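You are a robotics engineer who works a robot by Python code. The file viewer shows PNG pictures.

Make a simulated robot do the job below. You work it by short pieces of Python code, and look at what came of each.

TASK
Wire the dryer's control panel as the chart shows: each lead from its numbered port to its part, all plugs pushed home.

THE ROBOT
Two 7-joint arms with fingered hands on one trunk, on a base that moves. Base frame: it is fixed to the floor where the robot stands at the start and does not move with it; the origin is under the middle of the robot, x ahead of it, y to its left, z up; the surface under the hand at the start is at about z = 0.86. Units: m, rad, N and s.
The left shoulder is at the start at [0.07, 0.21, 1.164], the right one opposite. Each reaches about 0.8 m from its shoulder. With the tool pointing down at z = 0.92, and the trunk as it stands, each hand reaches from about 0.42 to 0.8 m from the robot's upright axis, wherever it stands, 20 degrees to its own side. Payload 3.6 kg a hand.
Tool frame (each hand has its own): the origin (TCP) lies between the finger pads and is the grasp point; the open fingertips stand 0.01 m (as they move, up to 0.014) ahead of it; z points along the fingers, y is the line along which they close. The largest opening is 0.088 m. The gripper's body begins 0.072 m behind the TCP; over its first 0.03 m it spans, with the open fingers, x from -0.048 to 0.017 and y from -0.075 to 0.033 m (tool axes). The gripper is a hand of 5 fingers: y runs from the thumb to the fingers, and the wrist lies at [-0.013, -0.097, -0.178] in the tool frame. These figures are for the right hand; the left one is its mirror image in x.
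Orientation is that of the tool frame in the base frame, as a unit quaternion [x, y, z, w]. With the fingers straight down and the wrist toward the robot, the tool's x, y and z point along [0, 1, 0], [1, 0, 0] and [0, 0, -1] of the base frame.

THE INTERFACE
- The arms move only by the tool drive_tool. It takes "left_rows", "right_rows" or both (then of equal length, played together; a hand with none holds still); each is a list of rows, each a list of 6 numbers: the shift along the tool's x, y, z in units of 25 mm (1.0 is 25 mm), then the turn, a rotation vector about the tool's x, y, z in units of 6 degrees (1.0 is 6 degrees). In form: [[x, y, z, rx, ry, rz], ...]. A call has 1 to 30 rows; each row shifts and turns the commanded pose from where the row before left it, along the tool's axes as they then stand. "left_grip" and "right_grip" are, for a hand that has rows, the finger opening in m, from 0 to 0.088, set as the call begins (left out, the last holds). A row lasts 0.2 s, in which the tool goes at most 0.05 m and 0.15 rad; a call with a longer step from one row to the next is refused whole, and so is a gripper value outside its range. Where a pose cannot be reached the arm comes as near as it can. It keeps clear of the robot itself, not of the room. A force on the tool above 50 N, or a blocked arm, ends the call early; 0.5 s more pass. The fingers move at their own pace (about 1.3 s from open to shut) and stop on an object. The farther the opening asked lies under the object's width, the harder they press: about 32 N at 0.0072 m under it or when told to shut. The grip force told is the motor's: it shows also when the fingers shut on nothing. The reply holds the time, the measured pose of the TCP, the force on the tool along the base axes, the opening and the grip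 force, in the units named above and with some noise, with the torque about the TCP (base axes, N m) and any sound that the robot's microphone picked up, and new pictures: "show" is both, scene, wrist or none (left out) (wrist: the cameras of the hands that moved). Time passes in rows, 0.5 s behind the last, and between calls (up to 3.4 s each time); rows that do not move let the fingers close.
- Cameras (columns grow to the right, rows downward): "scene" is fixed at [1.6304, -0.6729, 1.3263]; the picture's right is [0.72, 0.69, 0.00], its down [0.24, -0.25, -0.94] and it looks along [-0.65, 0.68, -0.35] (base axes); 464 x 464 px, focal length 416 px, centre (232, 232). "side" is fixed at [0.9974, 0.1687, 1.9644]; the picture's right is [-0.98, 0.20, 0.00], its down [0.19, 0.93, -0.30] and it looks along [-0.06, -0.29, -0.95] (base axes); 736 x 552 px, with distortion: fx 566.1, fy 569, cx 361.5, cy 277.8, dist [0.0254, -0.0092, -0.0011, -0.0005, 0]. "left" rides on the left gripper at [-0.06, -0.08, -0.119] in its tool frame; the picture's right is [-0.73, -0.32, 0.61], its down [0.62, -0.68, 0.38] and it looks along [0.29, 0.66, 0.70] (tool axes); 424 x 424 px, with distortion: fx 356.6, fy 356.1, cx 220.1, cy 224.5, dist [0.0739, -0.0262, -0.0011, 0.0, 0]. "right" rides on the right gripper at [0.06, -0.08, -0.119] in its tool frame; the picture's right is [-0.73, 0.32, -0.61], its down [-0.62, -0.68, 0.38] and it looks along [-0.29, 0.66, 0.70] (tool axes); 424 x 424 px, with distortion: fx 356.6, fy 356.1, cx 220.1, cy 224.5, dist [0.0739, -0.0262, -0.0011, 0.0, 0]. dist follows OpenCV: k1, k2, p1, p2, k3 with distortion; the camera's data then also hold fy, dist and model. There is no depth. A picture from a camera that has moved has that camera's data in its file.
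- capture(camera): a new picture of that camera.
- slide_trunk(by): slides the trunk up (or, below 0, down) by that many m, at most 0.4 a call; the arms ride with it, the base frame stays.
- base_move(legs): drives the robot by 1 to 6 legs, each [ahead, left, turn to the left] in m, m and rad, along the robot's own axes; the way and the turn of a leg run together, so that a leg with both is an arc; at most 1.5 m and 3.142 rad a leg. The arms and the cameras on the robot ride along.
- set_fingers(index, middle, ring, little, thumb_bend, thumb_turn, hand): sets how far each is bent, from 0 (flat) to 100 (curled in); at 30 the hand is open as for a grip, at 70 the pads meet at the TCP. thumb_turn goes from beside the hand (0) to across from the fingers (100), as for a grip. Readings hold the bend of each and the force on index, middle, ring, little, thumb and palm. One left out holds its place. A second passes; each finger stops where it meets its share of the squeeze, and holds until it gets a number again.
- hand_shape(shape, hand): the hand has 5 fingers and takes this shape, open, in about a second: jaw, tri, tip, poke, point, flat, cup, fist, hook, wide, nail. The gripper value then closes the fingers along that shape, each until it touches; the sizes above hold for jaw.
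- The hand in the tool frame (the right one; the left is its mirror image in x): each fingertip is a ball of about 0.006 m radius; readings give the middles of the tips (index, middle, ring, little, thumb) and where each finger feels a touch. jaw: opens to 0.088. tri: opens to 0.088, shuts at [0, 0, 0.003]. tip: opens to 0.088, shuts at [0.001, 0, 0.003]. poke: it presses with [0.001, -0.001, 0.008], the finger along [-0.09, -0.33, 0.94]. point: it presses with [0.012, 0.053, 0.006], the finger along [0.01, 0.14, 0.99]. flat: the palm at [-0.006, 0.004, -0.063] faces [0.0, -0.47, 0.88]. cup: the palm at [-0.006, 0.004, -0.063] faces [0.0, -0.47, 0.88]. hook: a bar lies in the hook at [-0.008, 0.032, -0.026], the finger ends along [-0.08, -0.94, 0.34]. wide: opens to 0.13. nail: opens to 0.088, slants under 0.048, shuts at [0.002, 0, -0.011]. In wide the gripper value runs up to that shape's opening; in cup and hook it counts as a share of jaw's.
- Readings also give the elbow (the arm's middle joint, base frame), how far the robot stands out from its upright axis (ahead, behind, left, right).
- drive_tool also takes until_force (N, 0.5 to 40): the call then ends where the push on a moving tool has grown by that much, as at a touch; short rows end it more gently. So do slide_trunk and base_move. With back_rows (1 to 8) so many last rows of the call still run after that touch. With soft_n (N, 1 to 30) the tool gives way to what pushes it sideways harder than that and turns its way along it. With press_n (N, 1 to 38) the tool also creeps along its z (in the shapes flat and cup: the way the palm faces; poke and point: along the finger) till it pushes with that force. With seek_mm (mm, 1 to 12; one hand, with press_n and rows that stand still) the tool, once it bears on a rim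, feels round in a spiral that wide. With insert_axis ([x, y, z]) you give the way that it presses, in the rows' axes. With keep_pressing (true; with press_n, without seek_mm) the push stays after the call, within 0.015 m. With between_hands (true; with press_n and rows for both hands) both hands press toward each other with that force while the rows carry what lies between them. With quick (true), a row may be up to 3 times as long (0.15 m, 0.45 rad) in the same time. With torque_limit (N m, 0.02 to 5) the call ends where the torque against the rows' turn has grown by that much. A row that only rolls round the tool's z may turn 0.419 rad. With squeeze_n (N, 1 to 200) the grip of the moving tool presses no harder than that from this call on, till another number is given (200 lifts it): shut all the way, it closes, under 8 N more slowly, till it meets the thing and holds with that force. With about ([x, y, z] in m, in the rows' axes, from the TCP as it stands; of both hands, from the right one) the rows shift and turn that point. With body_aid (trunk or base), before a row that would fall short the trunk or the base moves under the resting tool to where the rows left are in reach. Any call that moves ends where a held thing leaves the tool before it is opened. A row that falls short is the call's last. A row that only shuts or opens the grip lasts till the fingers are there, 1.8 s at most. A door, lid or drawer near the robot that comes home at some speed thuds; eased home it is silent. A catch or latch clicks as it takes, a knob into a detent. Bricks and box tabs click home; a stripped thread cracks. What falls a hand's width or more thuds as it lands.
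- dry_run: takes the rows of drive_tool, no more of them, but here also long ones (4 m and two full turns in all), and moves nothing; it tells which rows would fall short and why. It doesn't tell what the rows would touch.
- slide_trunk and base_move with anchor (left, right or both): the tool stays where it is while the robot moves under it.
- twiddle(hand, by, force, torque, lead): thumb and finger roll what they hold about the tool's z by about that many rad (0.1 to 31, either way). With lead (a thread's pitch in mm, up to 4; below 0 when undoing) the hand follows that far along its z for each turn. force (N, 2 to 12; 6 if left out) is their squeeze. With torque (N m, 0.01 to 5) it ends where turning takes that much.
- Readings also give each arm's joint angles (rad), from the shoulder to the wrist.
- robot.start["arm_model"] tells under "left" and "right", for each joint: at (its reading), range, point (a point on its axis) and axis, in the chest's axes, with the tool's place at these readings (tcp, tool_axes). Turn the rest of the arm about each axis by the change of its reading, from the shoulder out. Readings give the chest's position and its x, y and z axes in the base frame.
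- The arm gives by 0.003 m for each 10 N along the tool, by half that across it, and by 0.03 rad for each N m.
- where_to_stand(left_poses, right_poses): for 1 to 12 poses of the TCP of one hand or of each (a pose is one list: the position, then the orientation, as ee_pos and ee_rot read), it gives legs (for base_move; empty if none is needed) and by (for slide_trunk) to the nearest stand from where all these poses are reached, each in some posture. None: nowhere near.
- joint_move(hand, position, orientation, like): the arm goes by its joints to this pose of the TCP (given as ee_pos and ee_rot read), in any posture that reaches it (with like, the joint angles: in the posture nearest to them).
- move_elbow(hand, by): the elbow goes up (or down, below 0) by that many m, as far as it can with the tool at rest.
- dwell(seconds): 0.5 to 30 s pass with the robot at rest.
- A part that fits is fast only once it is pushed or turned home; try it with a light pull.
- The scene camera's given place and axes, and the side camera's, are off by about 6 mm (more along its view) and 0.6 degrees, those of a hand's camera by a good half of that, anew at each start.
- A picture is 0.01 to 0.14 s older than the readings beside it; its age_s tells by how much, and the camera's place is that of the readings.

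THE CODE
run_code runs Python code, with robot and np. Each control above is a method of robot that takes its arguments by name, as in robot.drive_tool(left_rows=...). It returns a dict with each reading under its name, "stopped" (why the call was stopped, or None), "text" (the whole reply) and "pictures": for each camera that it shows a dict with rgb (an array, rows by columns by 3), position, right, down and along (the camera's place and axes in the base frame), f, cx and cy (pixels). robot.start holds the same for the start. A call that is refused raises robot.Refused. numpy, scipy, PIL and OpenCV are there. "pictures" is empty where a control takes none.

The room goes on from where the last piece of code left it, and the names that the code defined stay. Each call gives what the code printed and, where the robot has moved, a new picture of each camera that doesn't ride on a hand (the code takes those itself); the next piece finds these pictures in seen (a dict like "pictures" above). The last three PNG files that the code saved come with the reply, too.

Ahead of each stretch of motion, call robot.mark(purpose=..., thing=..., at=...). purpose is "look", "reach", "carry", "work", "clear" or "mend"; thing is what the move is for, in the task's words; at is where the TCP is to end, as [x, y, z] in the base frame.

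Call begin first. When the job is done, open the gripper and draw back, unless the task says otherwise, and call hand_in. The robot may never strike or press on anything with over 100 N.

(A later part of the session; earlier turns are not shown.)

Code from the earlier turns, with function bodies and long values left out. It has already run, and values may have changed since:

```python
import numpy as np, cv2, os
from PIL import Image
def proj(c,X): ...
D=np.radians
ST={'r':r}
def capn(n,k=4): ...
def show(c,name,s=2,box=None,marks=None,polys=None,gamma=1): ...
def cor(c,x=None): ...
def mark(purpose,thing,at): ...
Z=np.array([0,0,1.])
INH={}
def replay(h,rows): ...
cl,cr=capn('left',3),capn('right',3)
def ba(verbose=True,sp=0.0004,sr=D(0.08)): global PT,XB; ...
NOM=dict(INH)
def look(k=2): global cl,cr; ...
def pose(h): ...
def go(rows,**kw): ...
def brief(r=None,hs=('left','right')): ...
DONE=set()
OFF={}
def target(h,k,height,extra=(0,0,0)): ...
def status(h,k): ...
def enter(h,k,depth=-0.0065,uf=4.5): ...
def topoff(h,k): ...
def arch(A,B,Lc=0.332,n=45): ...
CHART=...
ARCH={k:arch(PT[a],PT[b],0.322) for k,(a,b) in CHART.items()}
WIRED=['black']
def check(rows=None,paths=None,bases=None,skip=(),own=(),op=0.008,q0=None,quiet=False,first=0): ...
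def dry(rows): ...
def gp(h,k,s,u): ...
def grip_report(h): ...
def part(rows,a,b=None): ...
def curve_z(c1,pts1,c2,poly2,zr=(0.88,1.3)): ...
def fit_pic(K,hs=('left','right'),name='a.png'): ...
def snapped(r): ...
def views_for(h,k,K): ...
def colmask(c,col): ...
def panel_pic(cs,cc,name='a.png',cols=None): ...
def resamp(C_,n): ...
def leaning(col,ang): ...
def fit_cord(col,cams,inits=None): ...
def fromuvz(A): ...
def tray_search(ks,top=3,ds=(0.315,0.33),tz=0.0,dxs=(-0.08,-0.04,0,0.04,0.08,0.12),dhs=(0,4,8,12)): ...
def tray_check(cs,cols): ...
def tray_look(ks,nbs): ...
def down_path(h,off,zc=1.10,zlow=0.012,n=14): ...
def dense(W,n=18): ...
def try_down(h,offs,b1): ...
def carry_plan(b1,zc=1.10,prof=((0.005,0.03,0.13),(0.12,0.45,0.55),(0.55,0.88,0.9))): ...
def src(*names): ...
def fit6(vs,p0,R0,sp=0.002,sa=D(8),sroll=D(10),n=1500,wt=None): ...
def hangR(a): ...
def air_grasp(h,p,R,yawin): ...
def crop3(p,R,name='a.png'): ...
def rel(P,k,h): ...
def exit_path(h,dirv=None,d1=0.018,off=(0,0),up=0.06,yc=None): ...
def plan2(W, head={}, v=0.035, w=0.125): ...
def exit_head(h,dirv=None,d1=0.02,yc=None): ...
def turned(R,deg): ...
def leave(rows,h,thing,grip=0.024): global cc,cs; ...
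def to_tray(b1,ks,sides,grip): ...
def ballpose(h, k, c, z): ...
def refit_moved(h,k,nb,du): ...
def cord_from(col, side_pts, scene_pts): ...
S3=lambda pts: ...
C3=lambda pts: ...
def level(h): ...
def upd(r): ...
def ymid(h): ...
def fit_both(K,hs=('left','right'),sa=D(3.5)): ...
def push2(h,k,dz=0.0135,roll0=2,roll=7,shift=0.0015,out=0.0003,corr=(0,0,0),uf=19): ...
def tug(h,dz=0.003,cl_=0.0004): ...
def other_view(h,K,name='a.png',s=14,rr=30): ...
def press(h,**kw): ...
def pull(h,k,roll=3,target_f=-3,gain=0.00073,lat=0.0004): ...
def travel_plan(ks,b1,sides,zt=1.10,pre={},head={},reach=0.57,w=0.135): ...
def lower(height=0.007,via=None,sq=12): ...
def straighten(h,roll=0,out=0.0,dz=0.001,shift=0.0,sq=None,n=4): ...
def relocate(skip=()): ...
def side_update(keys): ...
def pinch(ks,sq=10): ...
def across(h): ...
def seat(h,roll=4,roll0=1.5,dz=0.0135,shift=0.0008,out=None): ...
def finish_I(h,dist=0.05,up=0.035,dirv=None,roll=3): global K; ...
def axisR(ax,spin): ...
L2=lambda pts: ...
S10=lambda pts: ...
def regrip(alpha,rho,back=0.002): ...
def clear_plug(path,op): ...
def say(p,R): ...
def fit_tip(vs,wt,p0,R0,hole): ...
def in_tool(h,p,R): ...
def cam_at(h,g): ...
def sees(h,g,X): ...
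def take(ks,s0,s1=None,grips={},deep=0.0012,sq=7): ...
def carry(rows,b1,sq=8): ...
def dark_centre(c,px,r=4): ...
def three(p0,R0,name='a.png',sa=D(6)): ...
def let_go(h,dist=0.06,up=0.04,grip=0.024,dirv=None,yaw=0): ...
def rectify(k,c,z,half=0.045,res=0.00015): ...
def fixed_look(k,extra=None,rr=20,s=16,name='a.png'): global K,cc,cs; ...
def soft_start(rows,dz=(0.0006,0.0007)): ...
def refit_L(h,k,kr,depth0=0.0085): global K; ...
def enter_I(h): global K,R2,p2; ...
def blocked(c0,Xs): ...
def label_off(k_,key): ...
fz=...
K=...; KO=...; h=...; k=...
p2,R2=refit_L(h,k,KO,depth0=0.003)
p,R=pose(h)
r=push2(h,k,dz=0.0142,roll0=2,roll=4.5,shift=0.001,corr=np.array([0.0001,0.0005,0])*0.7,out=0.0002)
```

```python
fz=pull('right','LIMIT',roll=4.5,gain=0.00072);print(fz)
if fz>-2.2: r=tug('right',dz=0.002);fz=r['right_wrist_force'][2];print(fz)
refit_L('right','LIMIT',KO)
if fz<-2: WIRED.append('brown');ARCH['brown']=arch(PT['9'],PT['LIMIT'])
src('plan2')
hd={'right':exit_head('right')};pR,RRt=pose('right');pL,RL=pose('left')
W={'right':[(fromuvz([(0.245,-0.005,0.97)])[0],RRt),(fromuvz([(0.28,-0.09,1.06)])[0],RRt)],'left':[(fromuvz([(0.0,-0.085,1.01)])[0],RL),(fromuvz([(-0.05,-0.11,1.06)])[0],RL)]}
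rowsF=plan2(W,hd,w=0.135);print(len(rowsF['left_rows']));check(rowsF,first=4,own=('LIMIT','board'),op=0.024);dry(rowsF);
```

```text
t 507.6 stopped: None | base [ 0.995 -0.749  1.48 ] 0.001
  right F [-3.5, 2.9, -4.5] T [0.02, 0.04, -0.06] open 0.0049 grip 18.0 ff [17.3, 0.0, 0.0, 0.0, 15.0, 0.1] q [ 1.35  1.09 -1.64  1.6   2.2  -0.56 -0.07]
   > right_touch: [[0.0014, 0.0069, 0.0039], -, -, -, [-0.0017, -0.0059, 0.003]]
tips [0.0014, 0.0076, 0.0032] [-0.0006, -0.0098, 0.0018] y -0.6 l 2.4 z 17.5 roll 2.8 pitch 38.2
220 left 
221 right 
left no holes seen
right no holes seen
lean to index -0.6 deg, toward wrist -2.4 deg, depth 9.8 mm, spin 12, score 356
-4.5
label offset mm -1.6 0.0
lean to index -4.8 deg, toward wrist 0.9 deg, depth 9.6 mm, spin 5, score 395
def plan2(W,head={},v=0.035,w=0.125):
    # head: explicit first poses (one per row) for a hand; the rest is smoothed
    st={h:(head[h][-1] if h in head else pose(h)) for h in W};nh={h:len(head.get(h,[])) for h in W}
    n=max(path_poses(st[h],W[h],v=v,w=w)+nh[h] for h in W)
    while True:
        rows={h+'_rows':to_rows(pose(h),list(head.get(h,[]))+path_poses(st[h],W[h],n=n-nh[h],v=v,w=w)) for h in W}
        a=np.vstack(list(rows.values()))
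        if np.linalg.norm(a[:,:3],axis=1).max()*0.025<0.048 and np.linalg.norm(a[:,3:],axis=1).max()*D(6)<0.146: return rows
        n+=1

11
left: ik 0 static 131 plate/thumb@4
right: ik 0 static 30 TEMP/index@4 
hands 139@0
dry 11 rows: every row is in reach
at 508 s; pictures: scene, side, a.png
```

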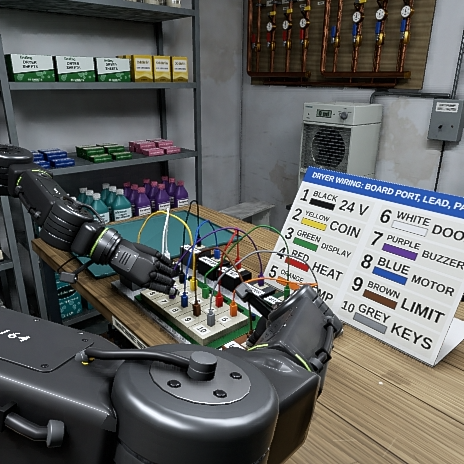

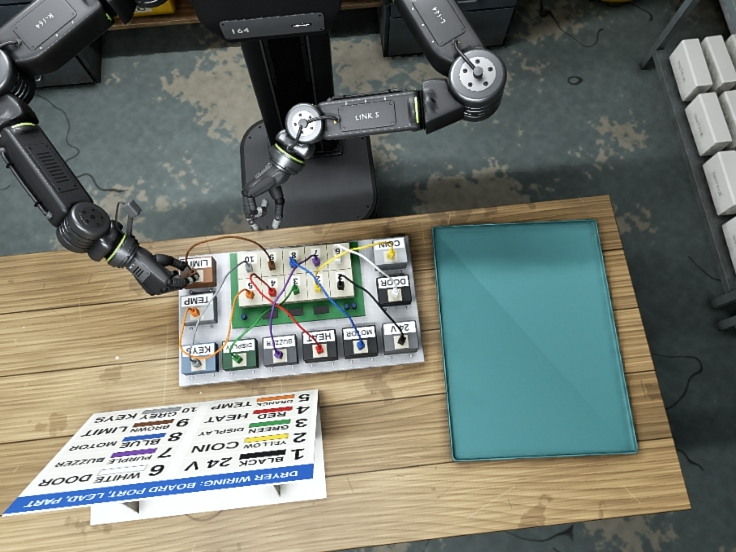

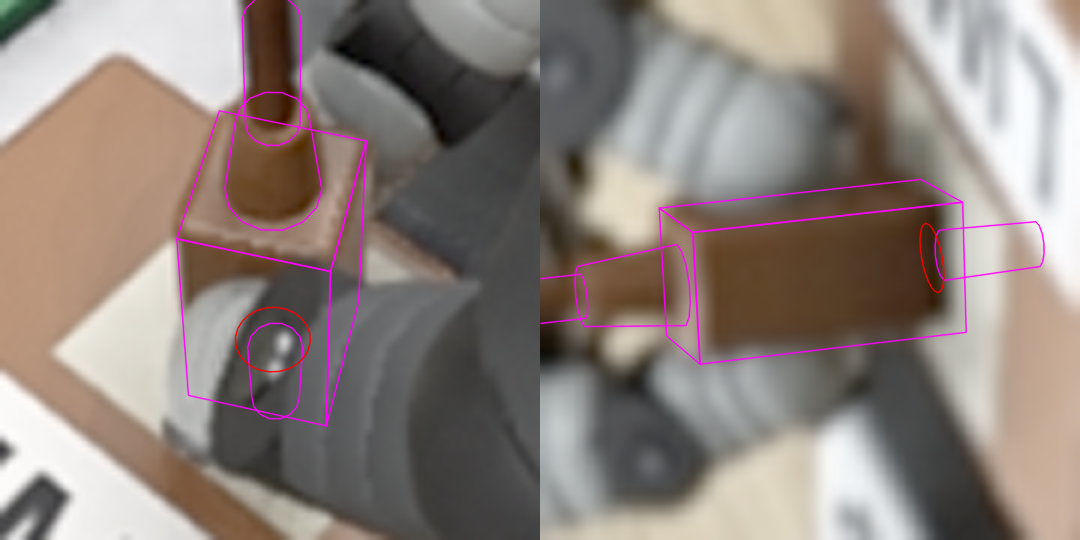

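```python
mark('clear','brown lead',replay('right',rowsF)[-1][0])
r=go(rowsF,right_grip=0.03,left_grip=0.03);brief();INH.pop('right',None);DONE.add('LIMIT')
look(6);cs=capn('side',8);cc=capn('scene',8)
Image.fromarray(np.hstack([show(cs,None,4,(165,215,440,400),gamma=0.85),show(cc,None,4,(105,195,345,380),gamma=0.8)[:740,:860]])).save('a.png')
Image.fromarray(np.hstack([show(cl,None,2,(0,0,424,424),gamma=0.8),show(cr,None,2,(0,0,424,424),gamma=0.8)])).save('b.png')
```

```text
t 511.1 stopped: None | base [ 0.995 -0.75   1.48 ] -0.0
  left F [-0.6, -0.5, -0.4] T [0.02, 0.01, 0.0] open 0.0297 grip 0.0 ff [0.1, 0.0, 0.0, 0.1, 0.0, 0.0] q [ 1.77  0.9  -1.71  2.48  0.69 -0.84  0.12]
  right F [1.0, 0.8, 0.5] T [-0.01, -0.02, 0.01] open 0.0311 grip 0.1 ff [0.1, 0.1, 0.1, 0.0, 0.0, 0.0] q [ 1.53  1.52 -1.44  1.88  2.22 -0.93  0.06]
at 511 s; pictures: scene, side, a.png, b.png
```

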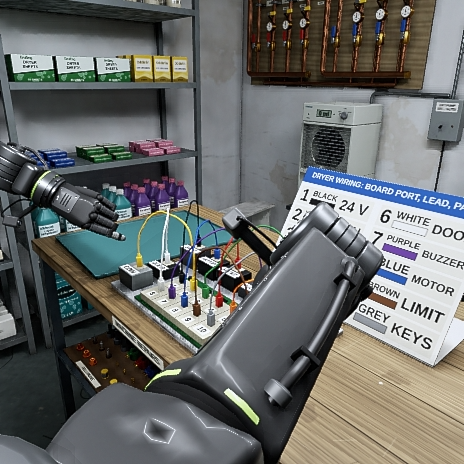

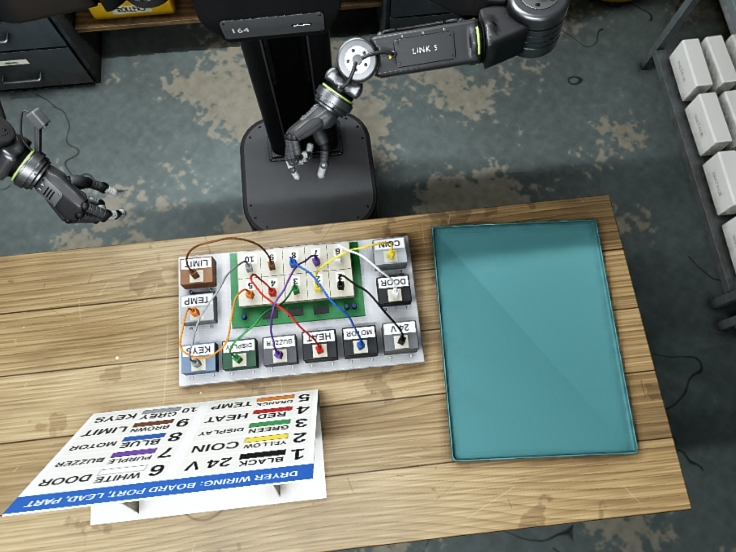

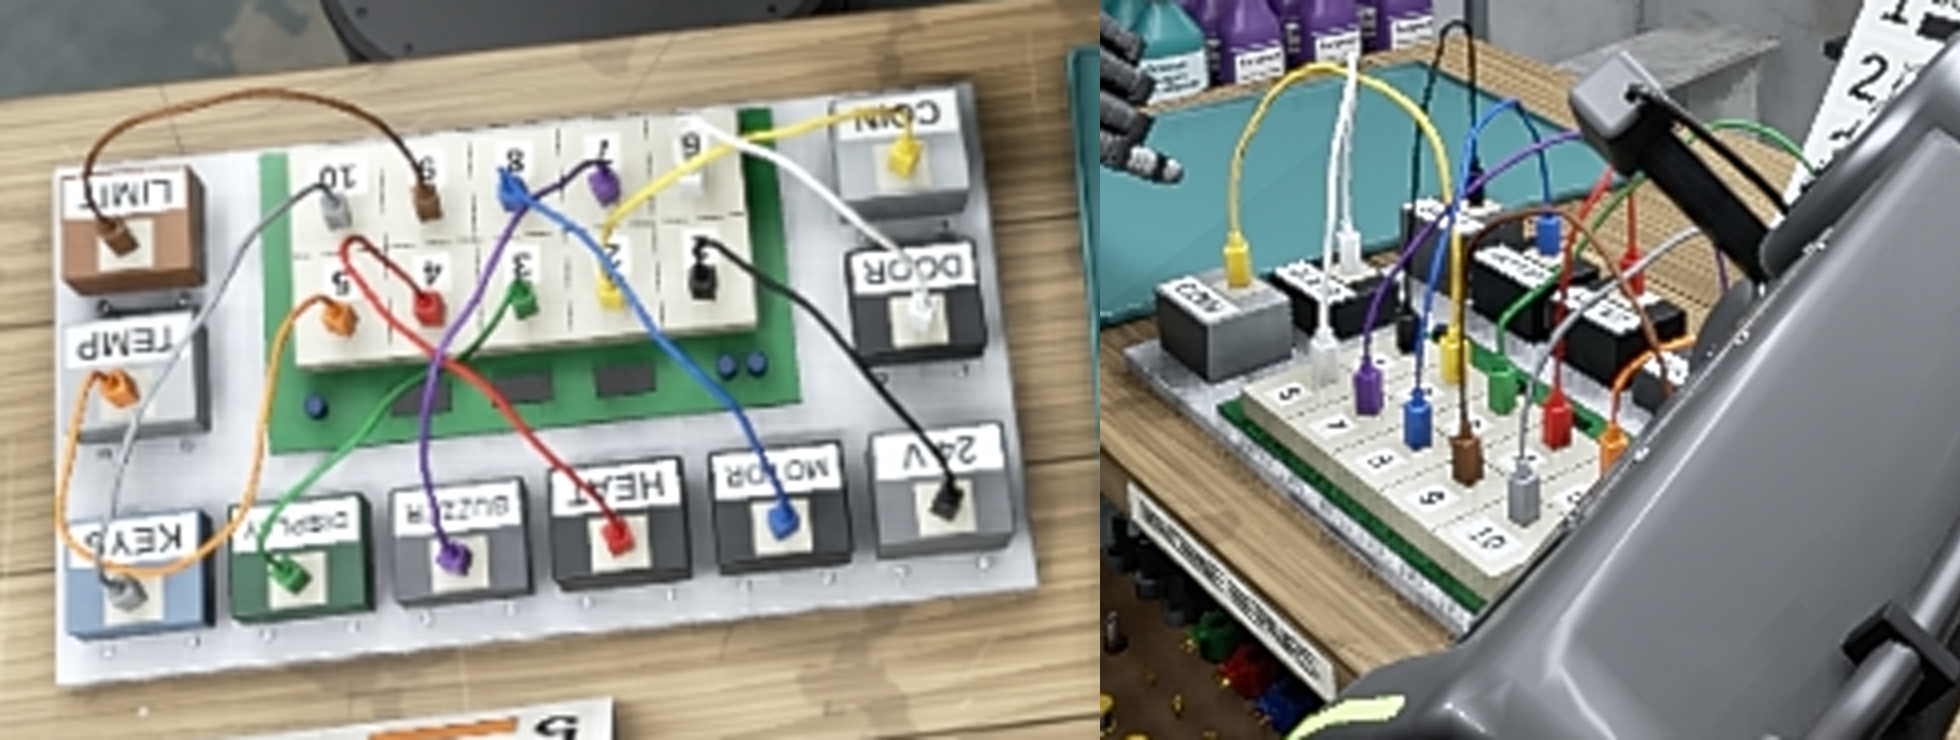

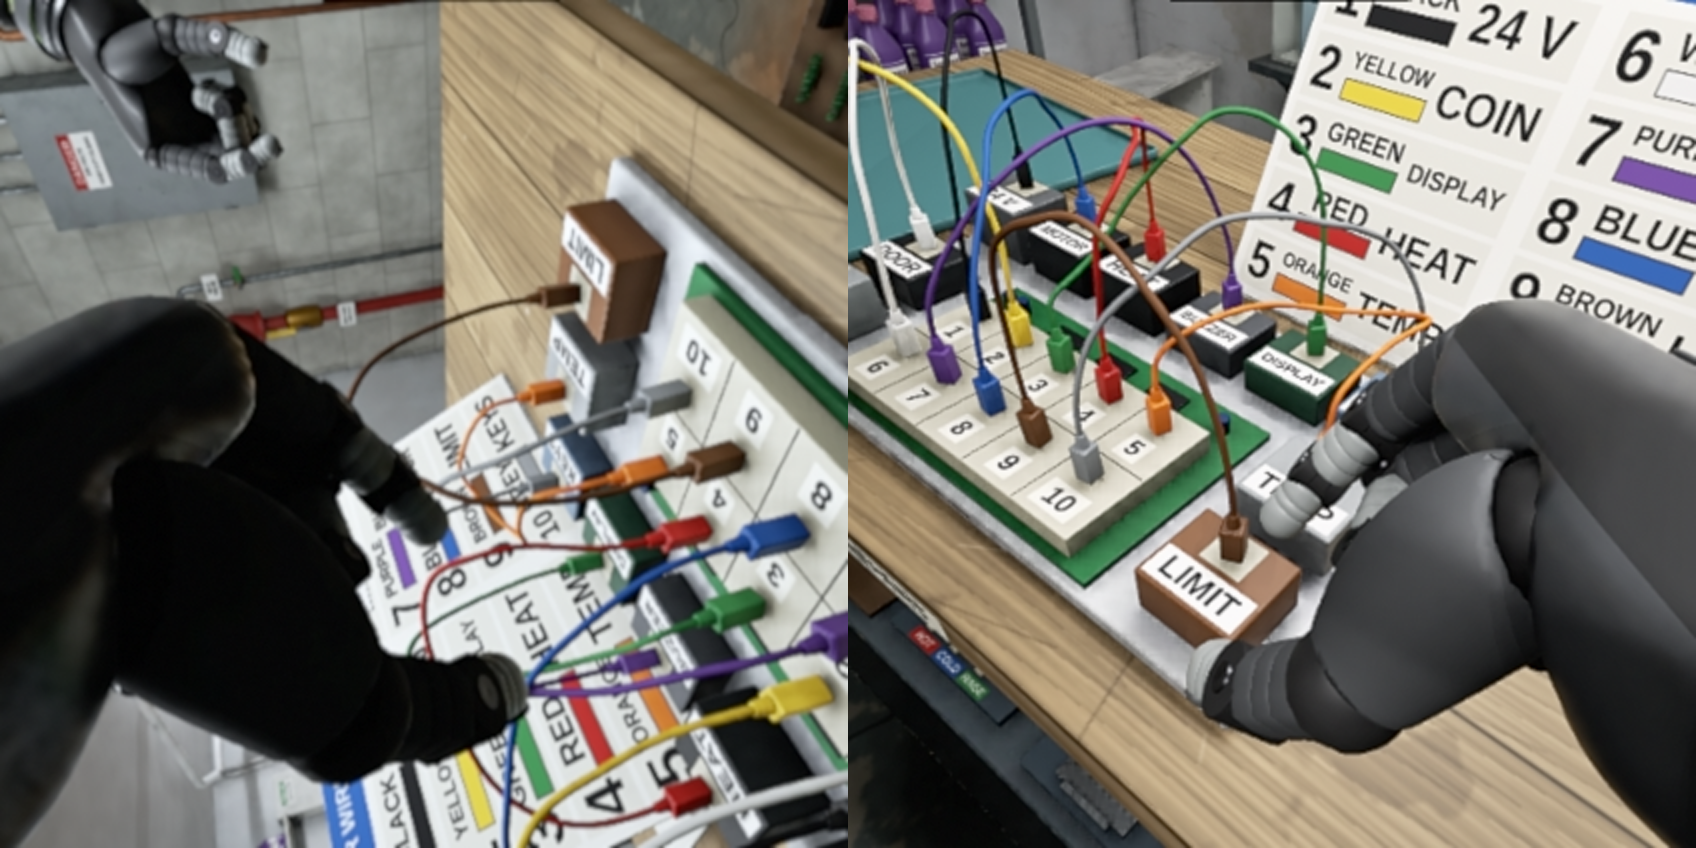

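```python
cams={'left':cor(cl),'right':cor(cr),'scene':cor(cc)}
pick={'1':'scene','2':'left','3':'left','4':'left','5':'right','6':'right','7':'right','8':'left','9':'left','10':'left','24V':'right','COIN':'scene','DISPLAY':'right','HEAT':'left','TEMP':'left','DOOR':'right','BUZZER':'left','MOTOR':'scene','LIMIT':'left','KEYS':'left'}
tiles=[]
for k,n in pick.items():
    k_=cams[n];c=PT[k]+Z*0.012;u,v=np.round(proj(k_,c)).astype(int);dist=np.linalg.norm(c-k_['position']);rr=int(round(0.026*k_['f']/dist));W_=k_['rgb'].shape[1]
    u=min(max(u,rr),W_-rr);v=min(max(v,rr),W_-rr)
    im=show(k_,None,12,(u-rr,v-rr,u+rr,v+rr),gamma=0.65);im=cv2.resize(np.array(im),(360,360),interpolation=cv2.INTER_AREA)
    if n=='left':im=np.ascontiguousarray(np.rot90(im,-1))
    cv2.putText(im,k,(6,28),cv2.FONT_HERSHEY_SIMPLEX,0.9,(255,0,255),2);tiles.append(im)
Image.fromarray(np.vstack([np.hstack(tiles[i:i+5]) for i in range(0,20,5)])).save('a.png')
print(CHART)
```

```text
{'black': ('1', '24V'), 'yellow': ('2', 'COIN'), 'green': ('3', 'DISPLAY'), 'red': ('4', 'HEAT'), 'orange': ('5', 'TEMP'), 'white': ('6', 'DOOR'), 'purple': ('7', 'BUZZER'), 'blue': ('8', 'MOTOR'), 'brown': ('9', 'LIMIT'), 'grey': ('10', 'KEYS')}
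at 511 s; pictures: a.png
```

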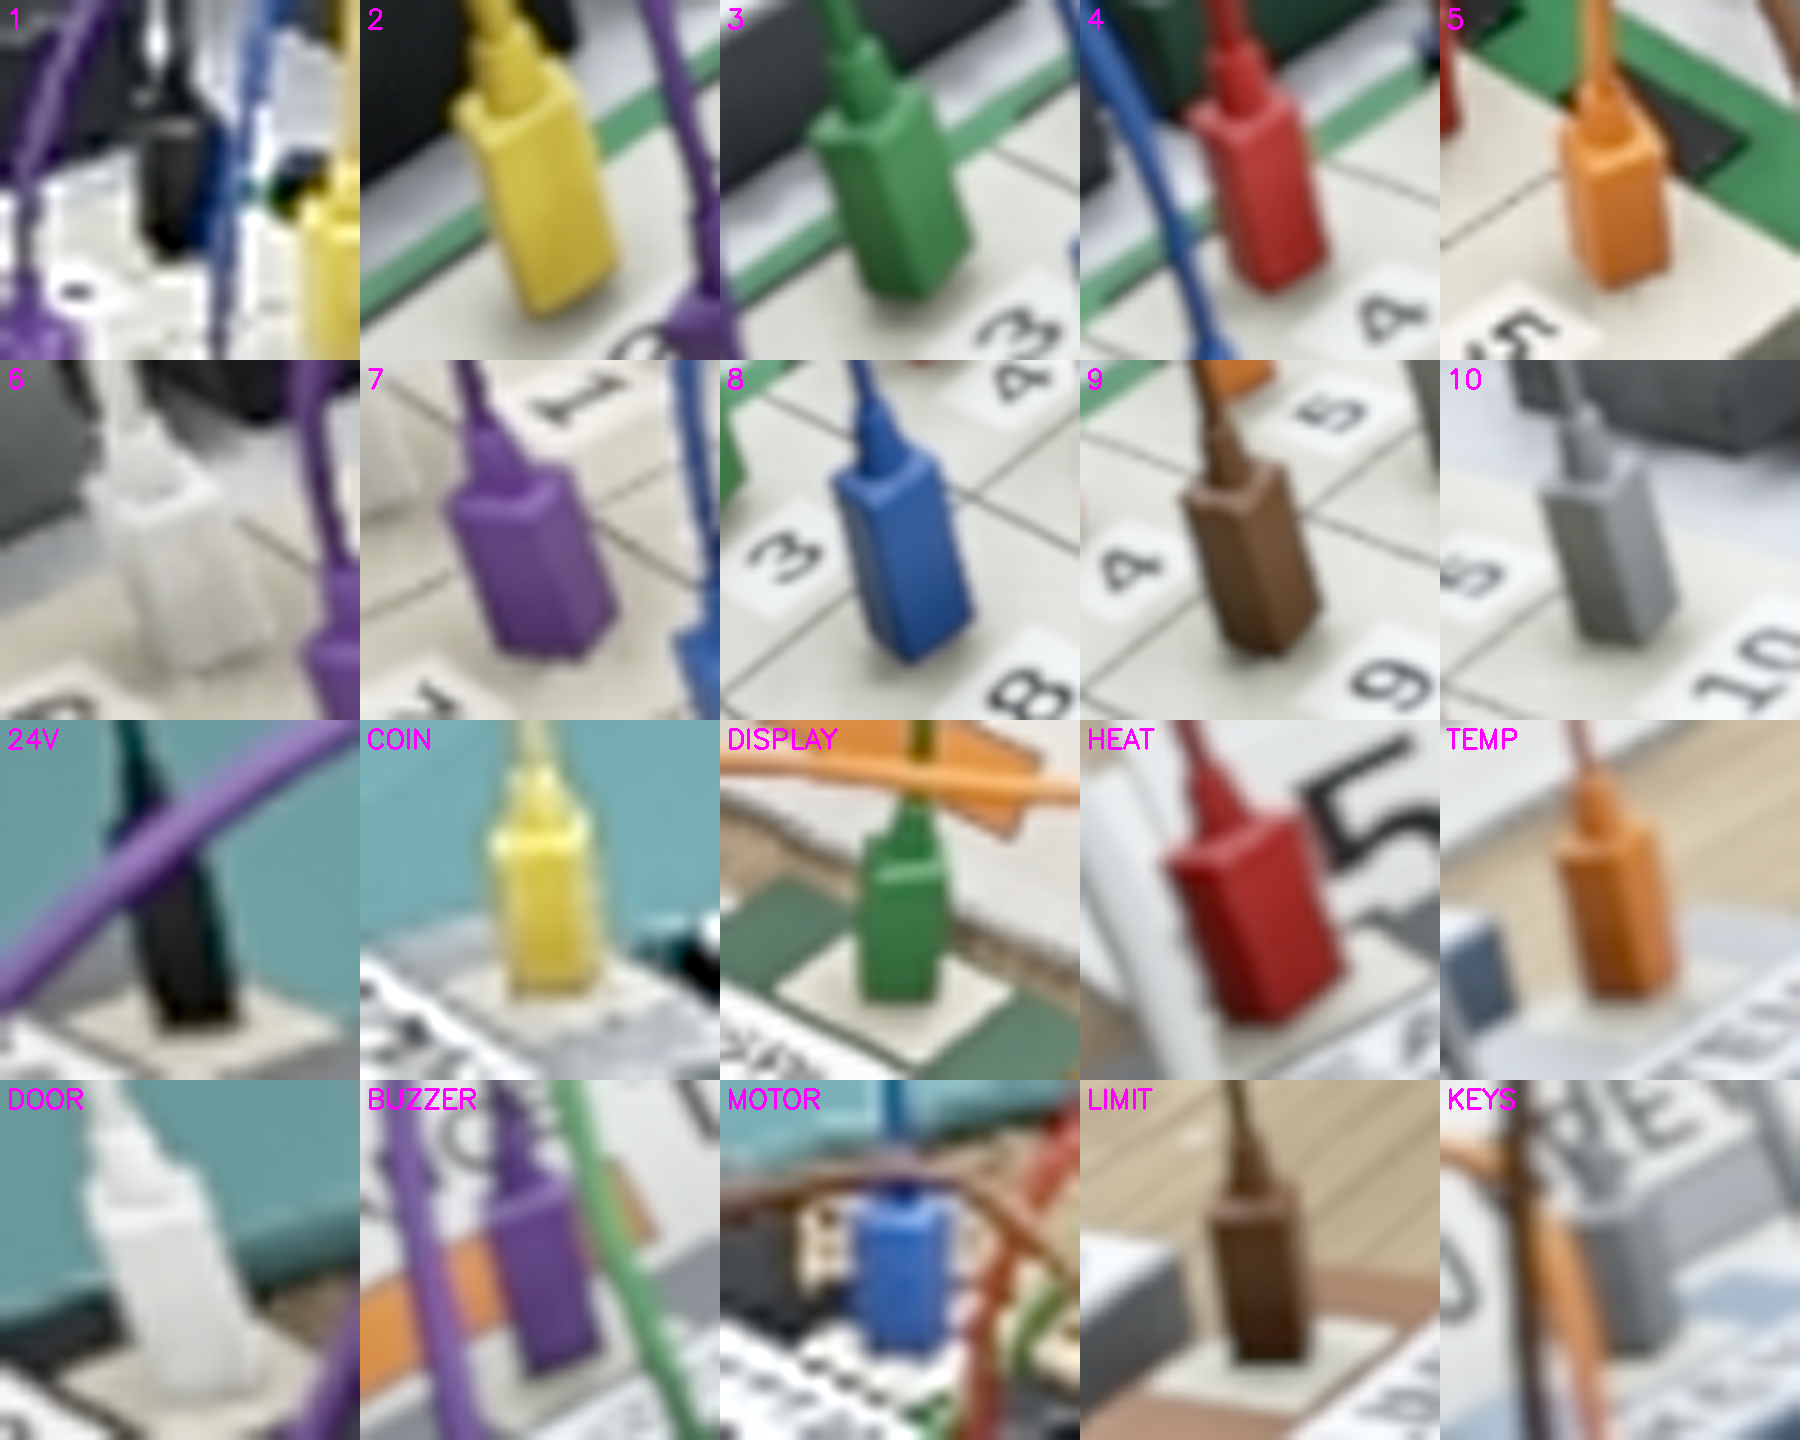

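Request:
hand_in()

```text
Handed in.
```

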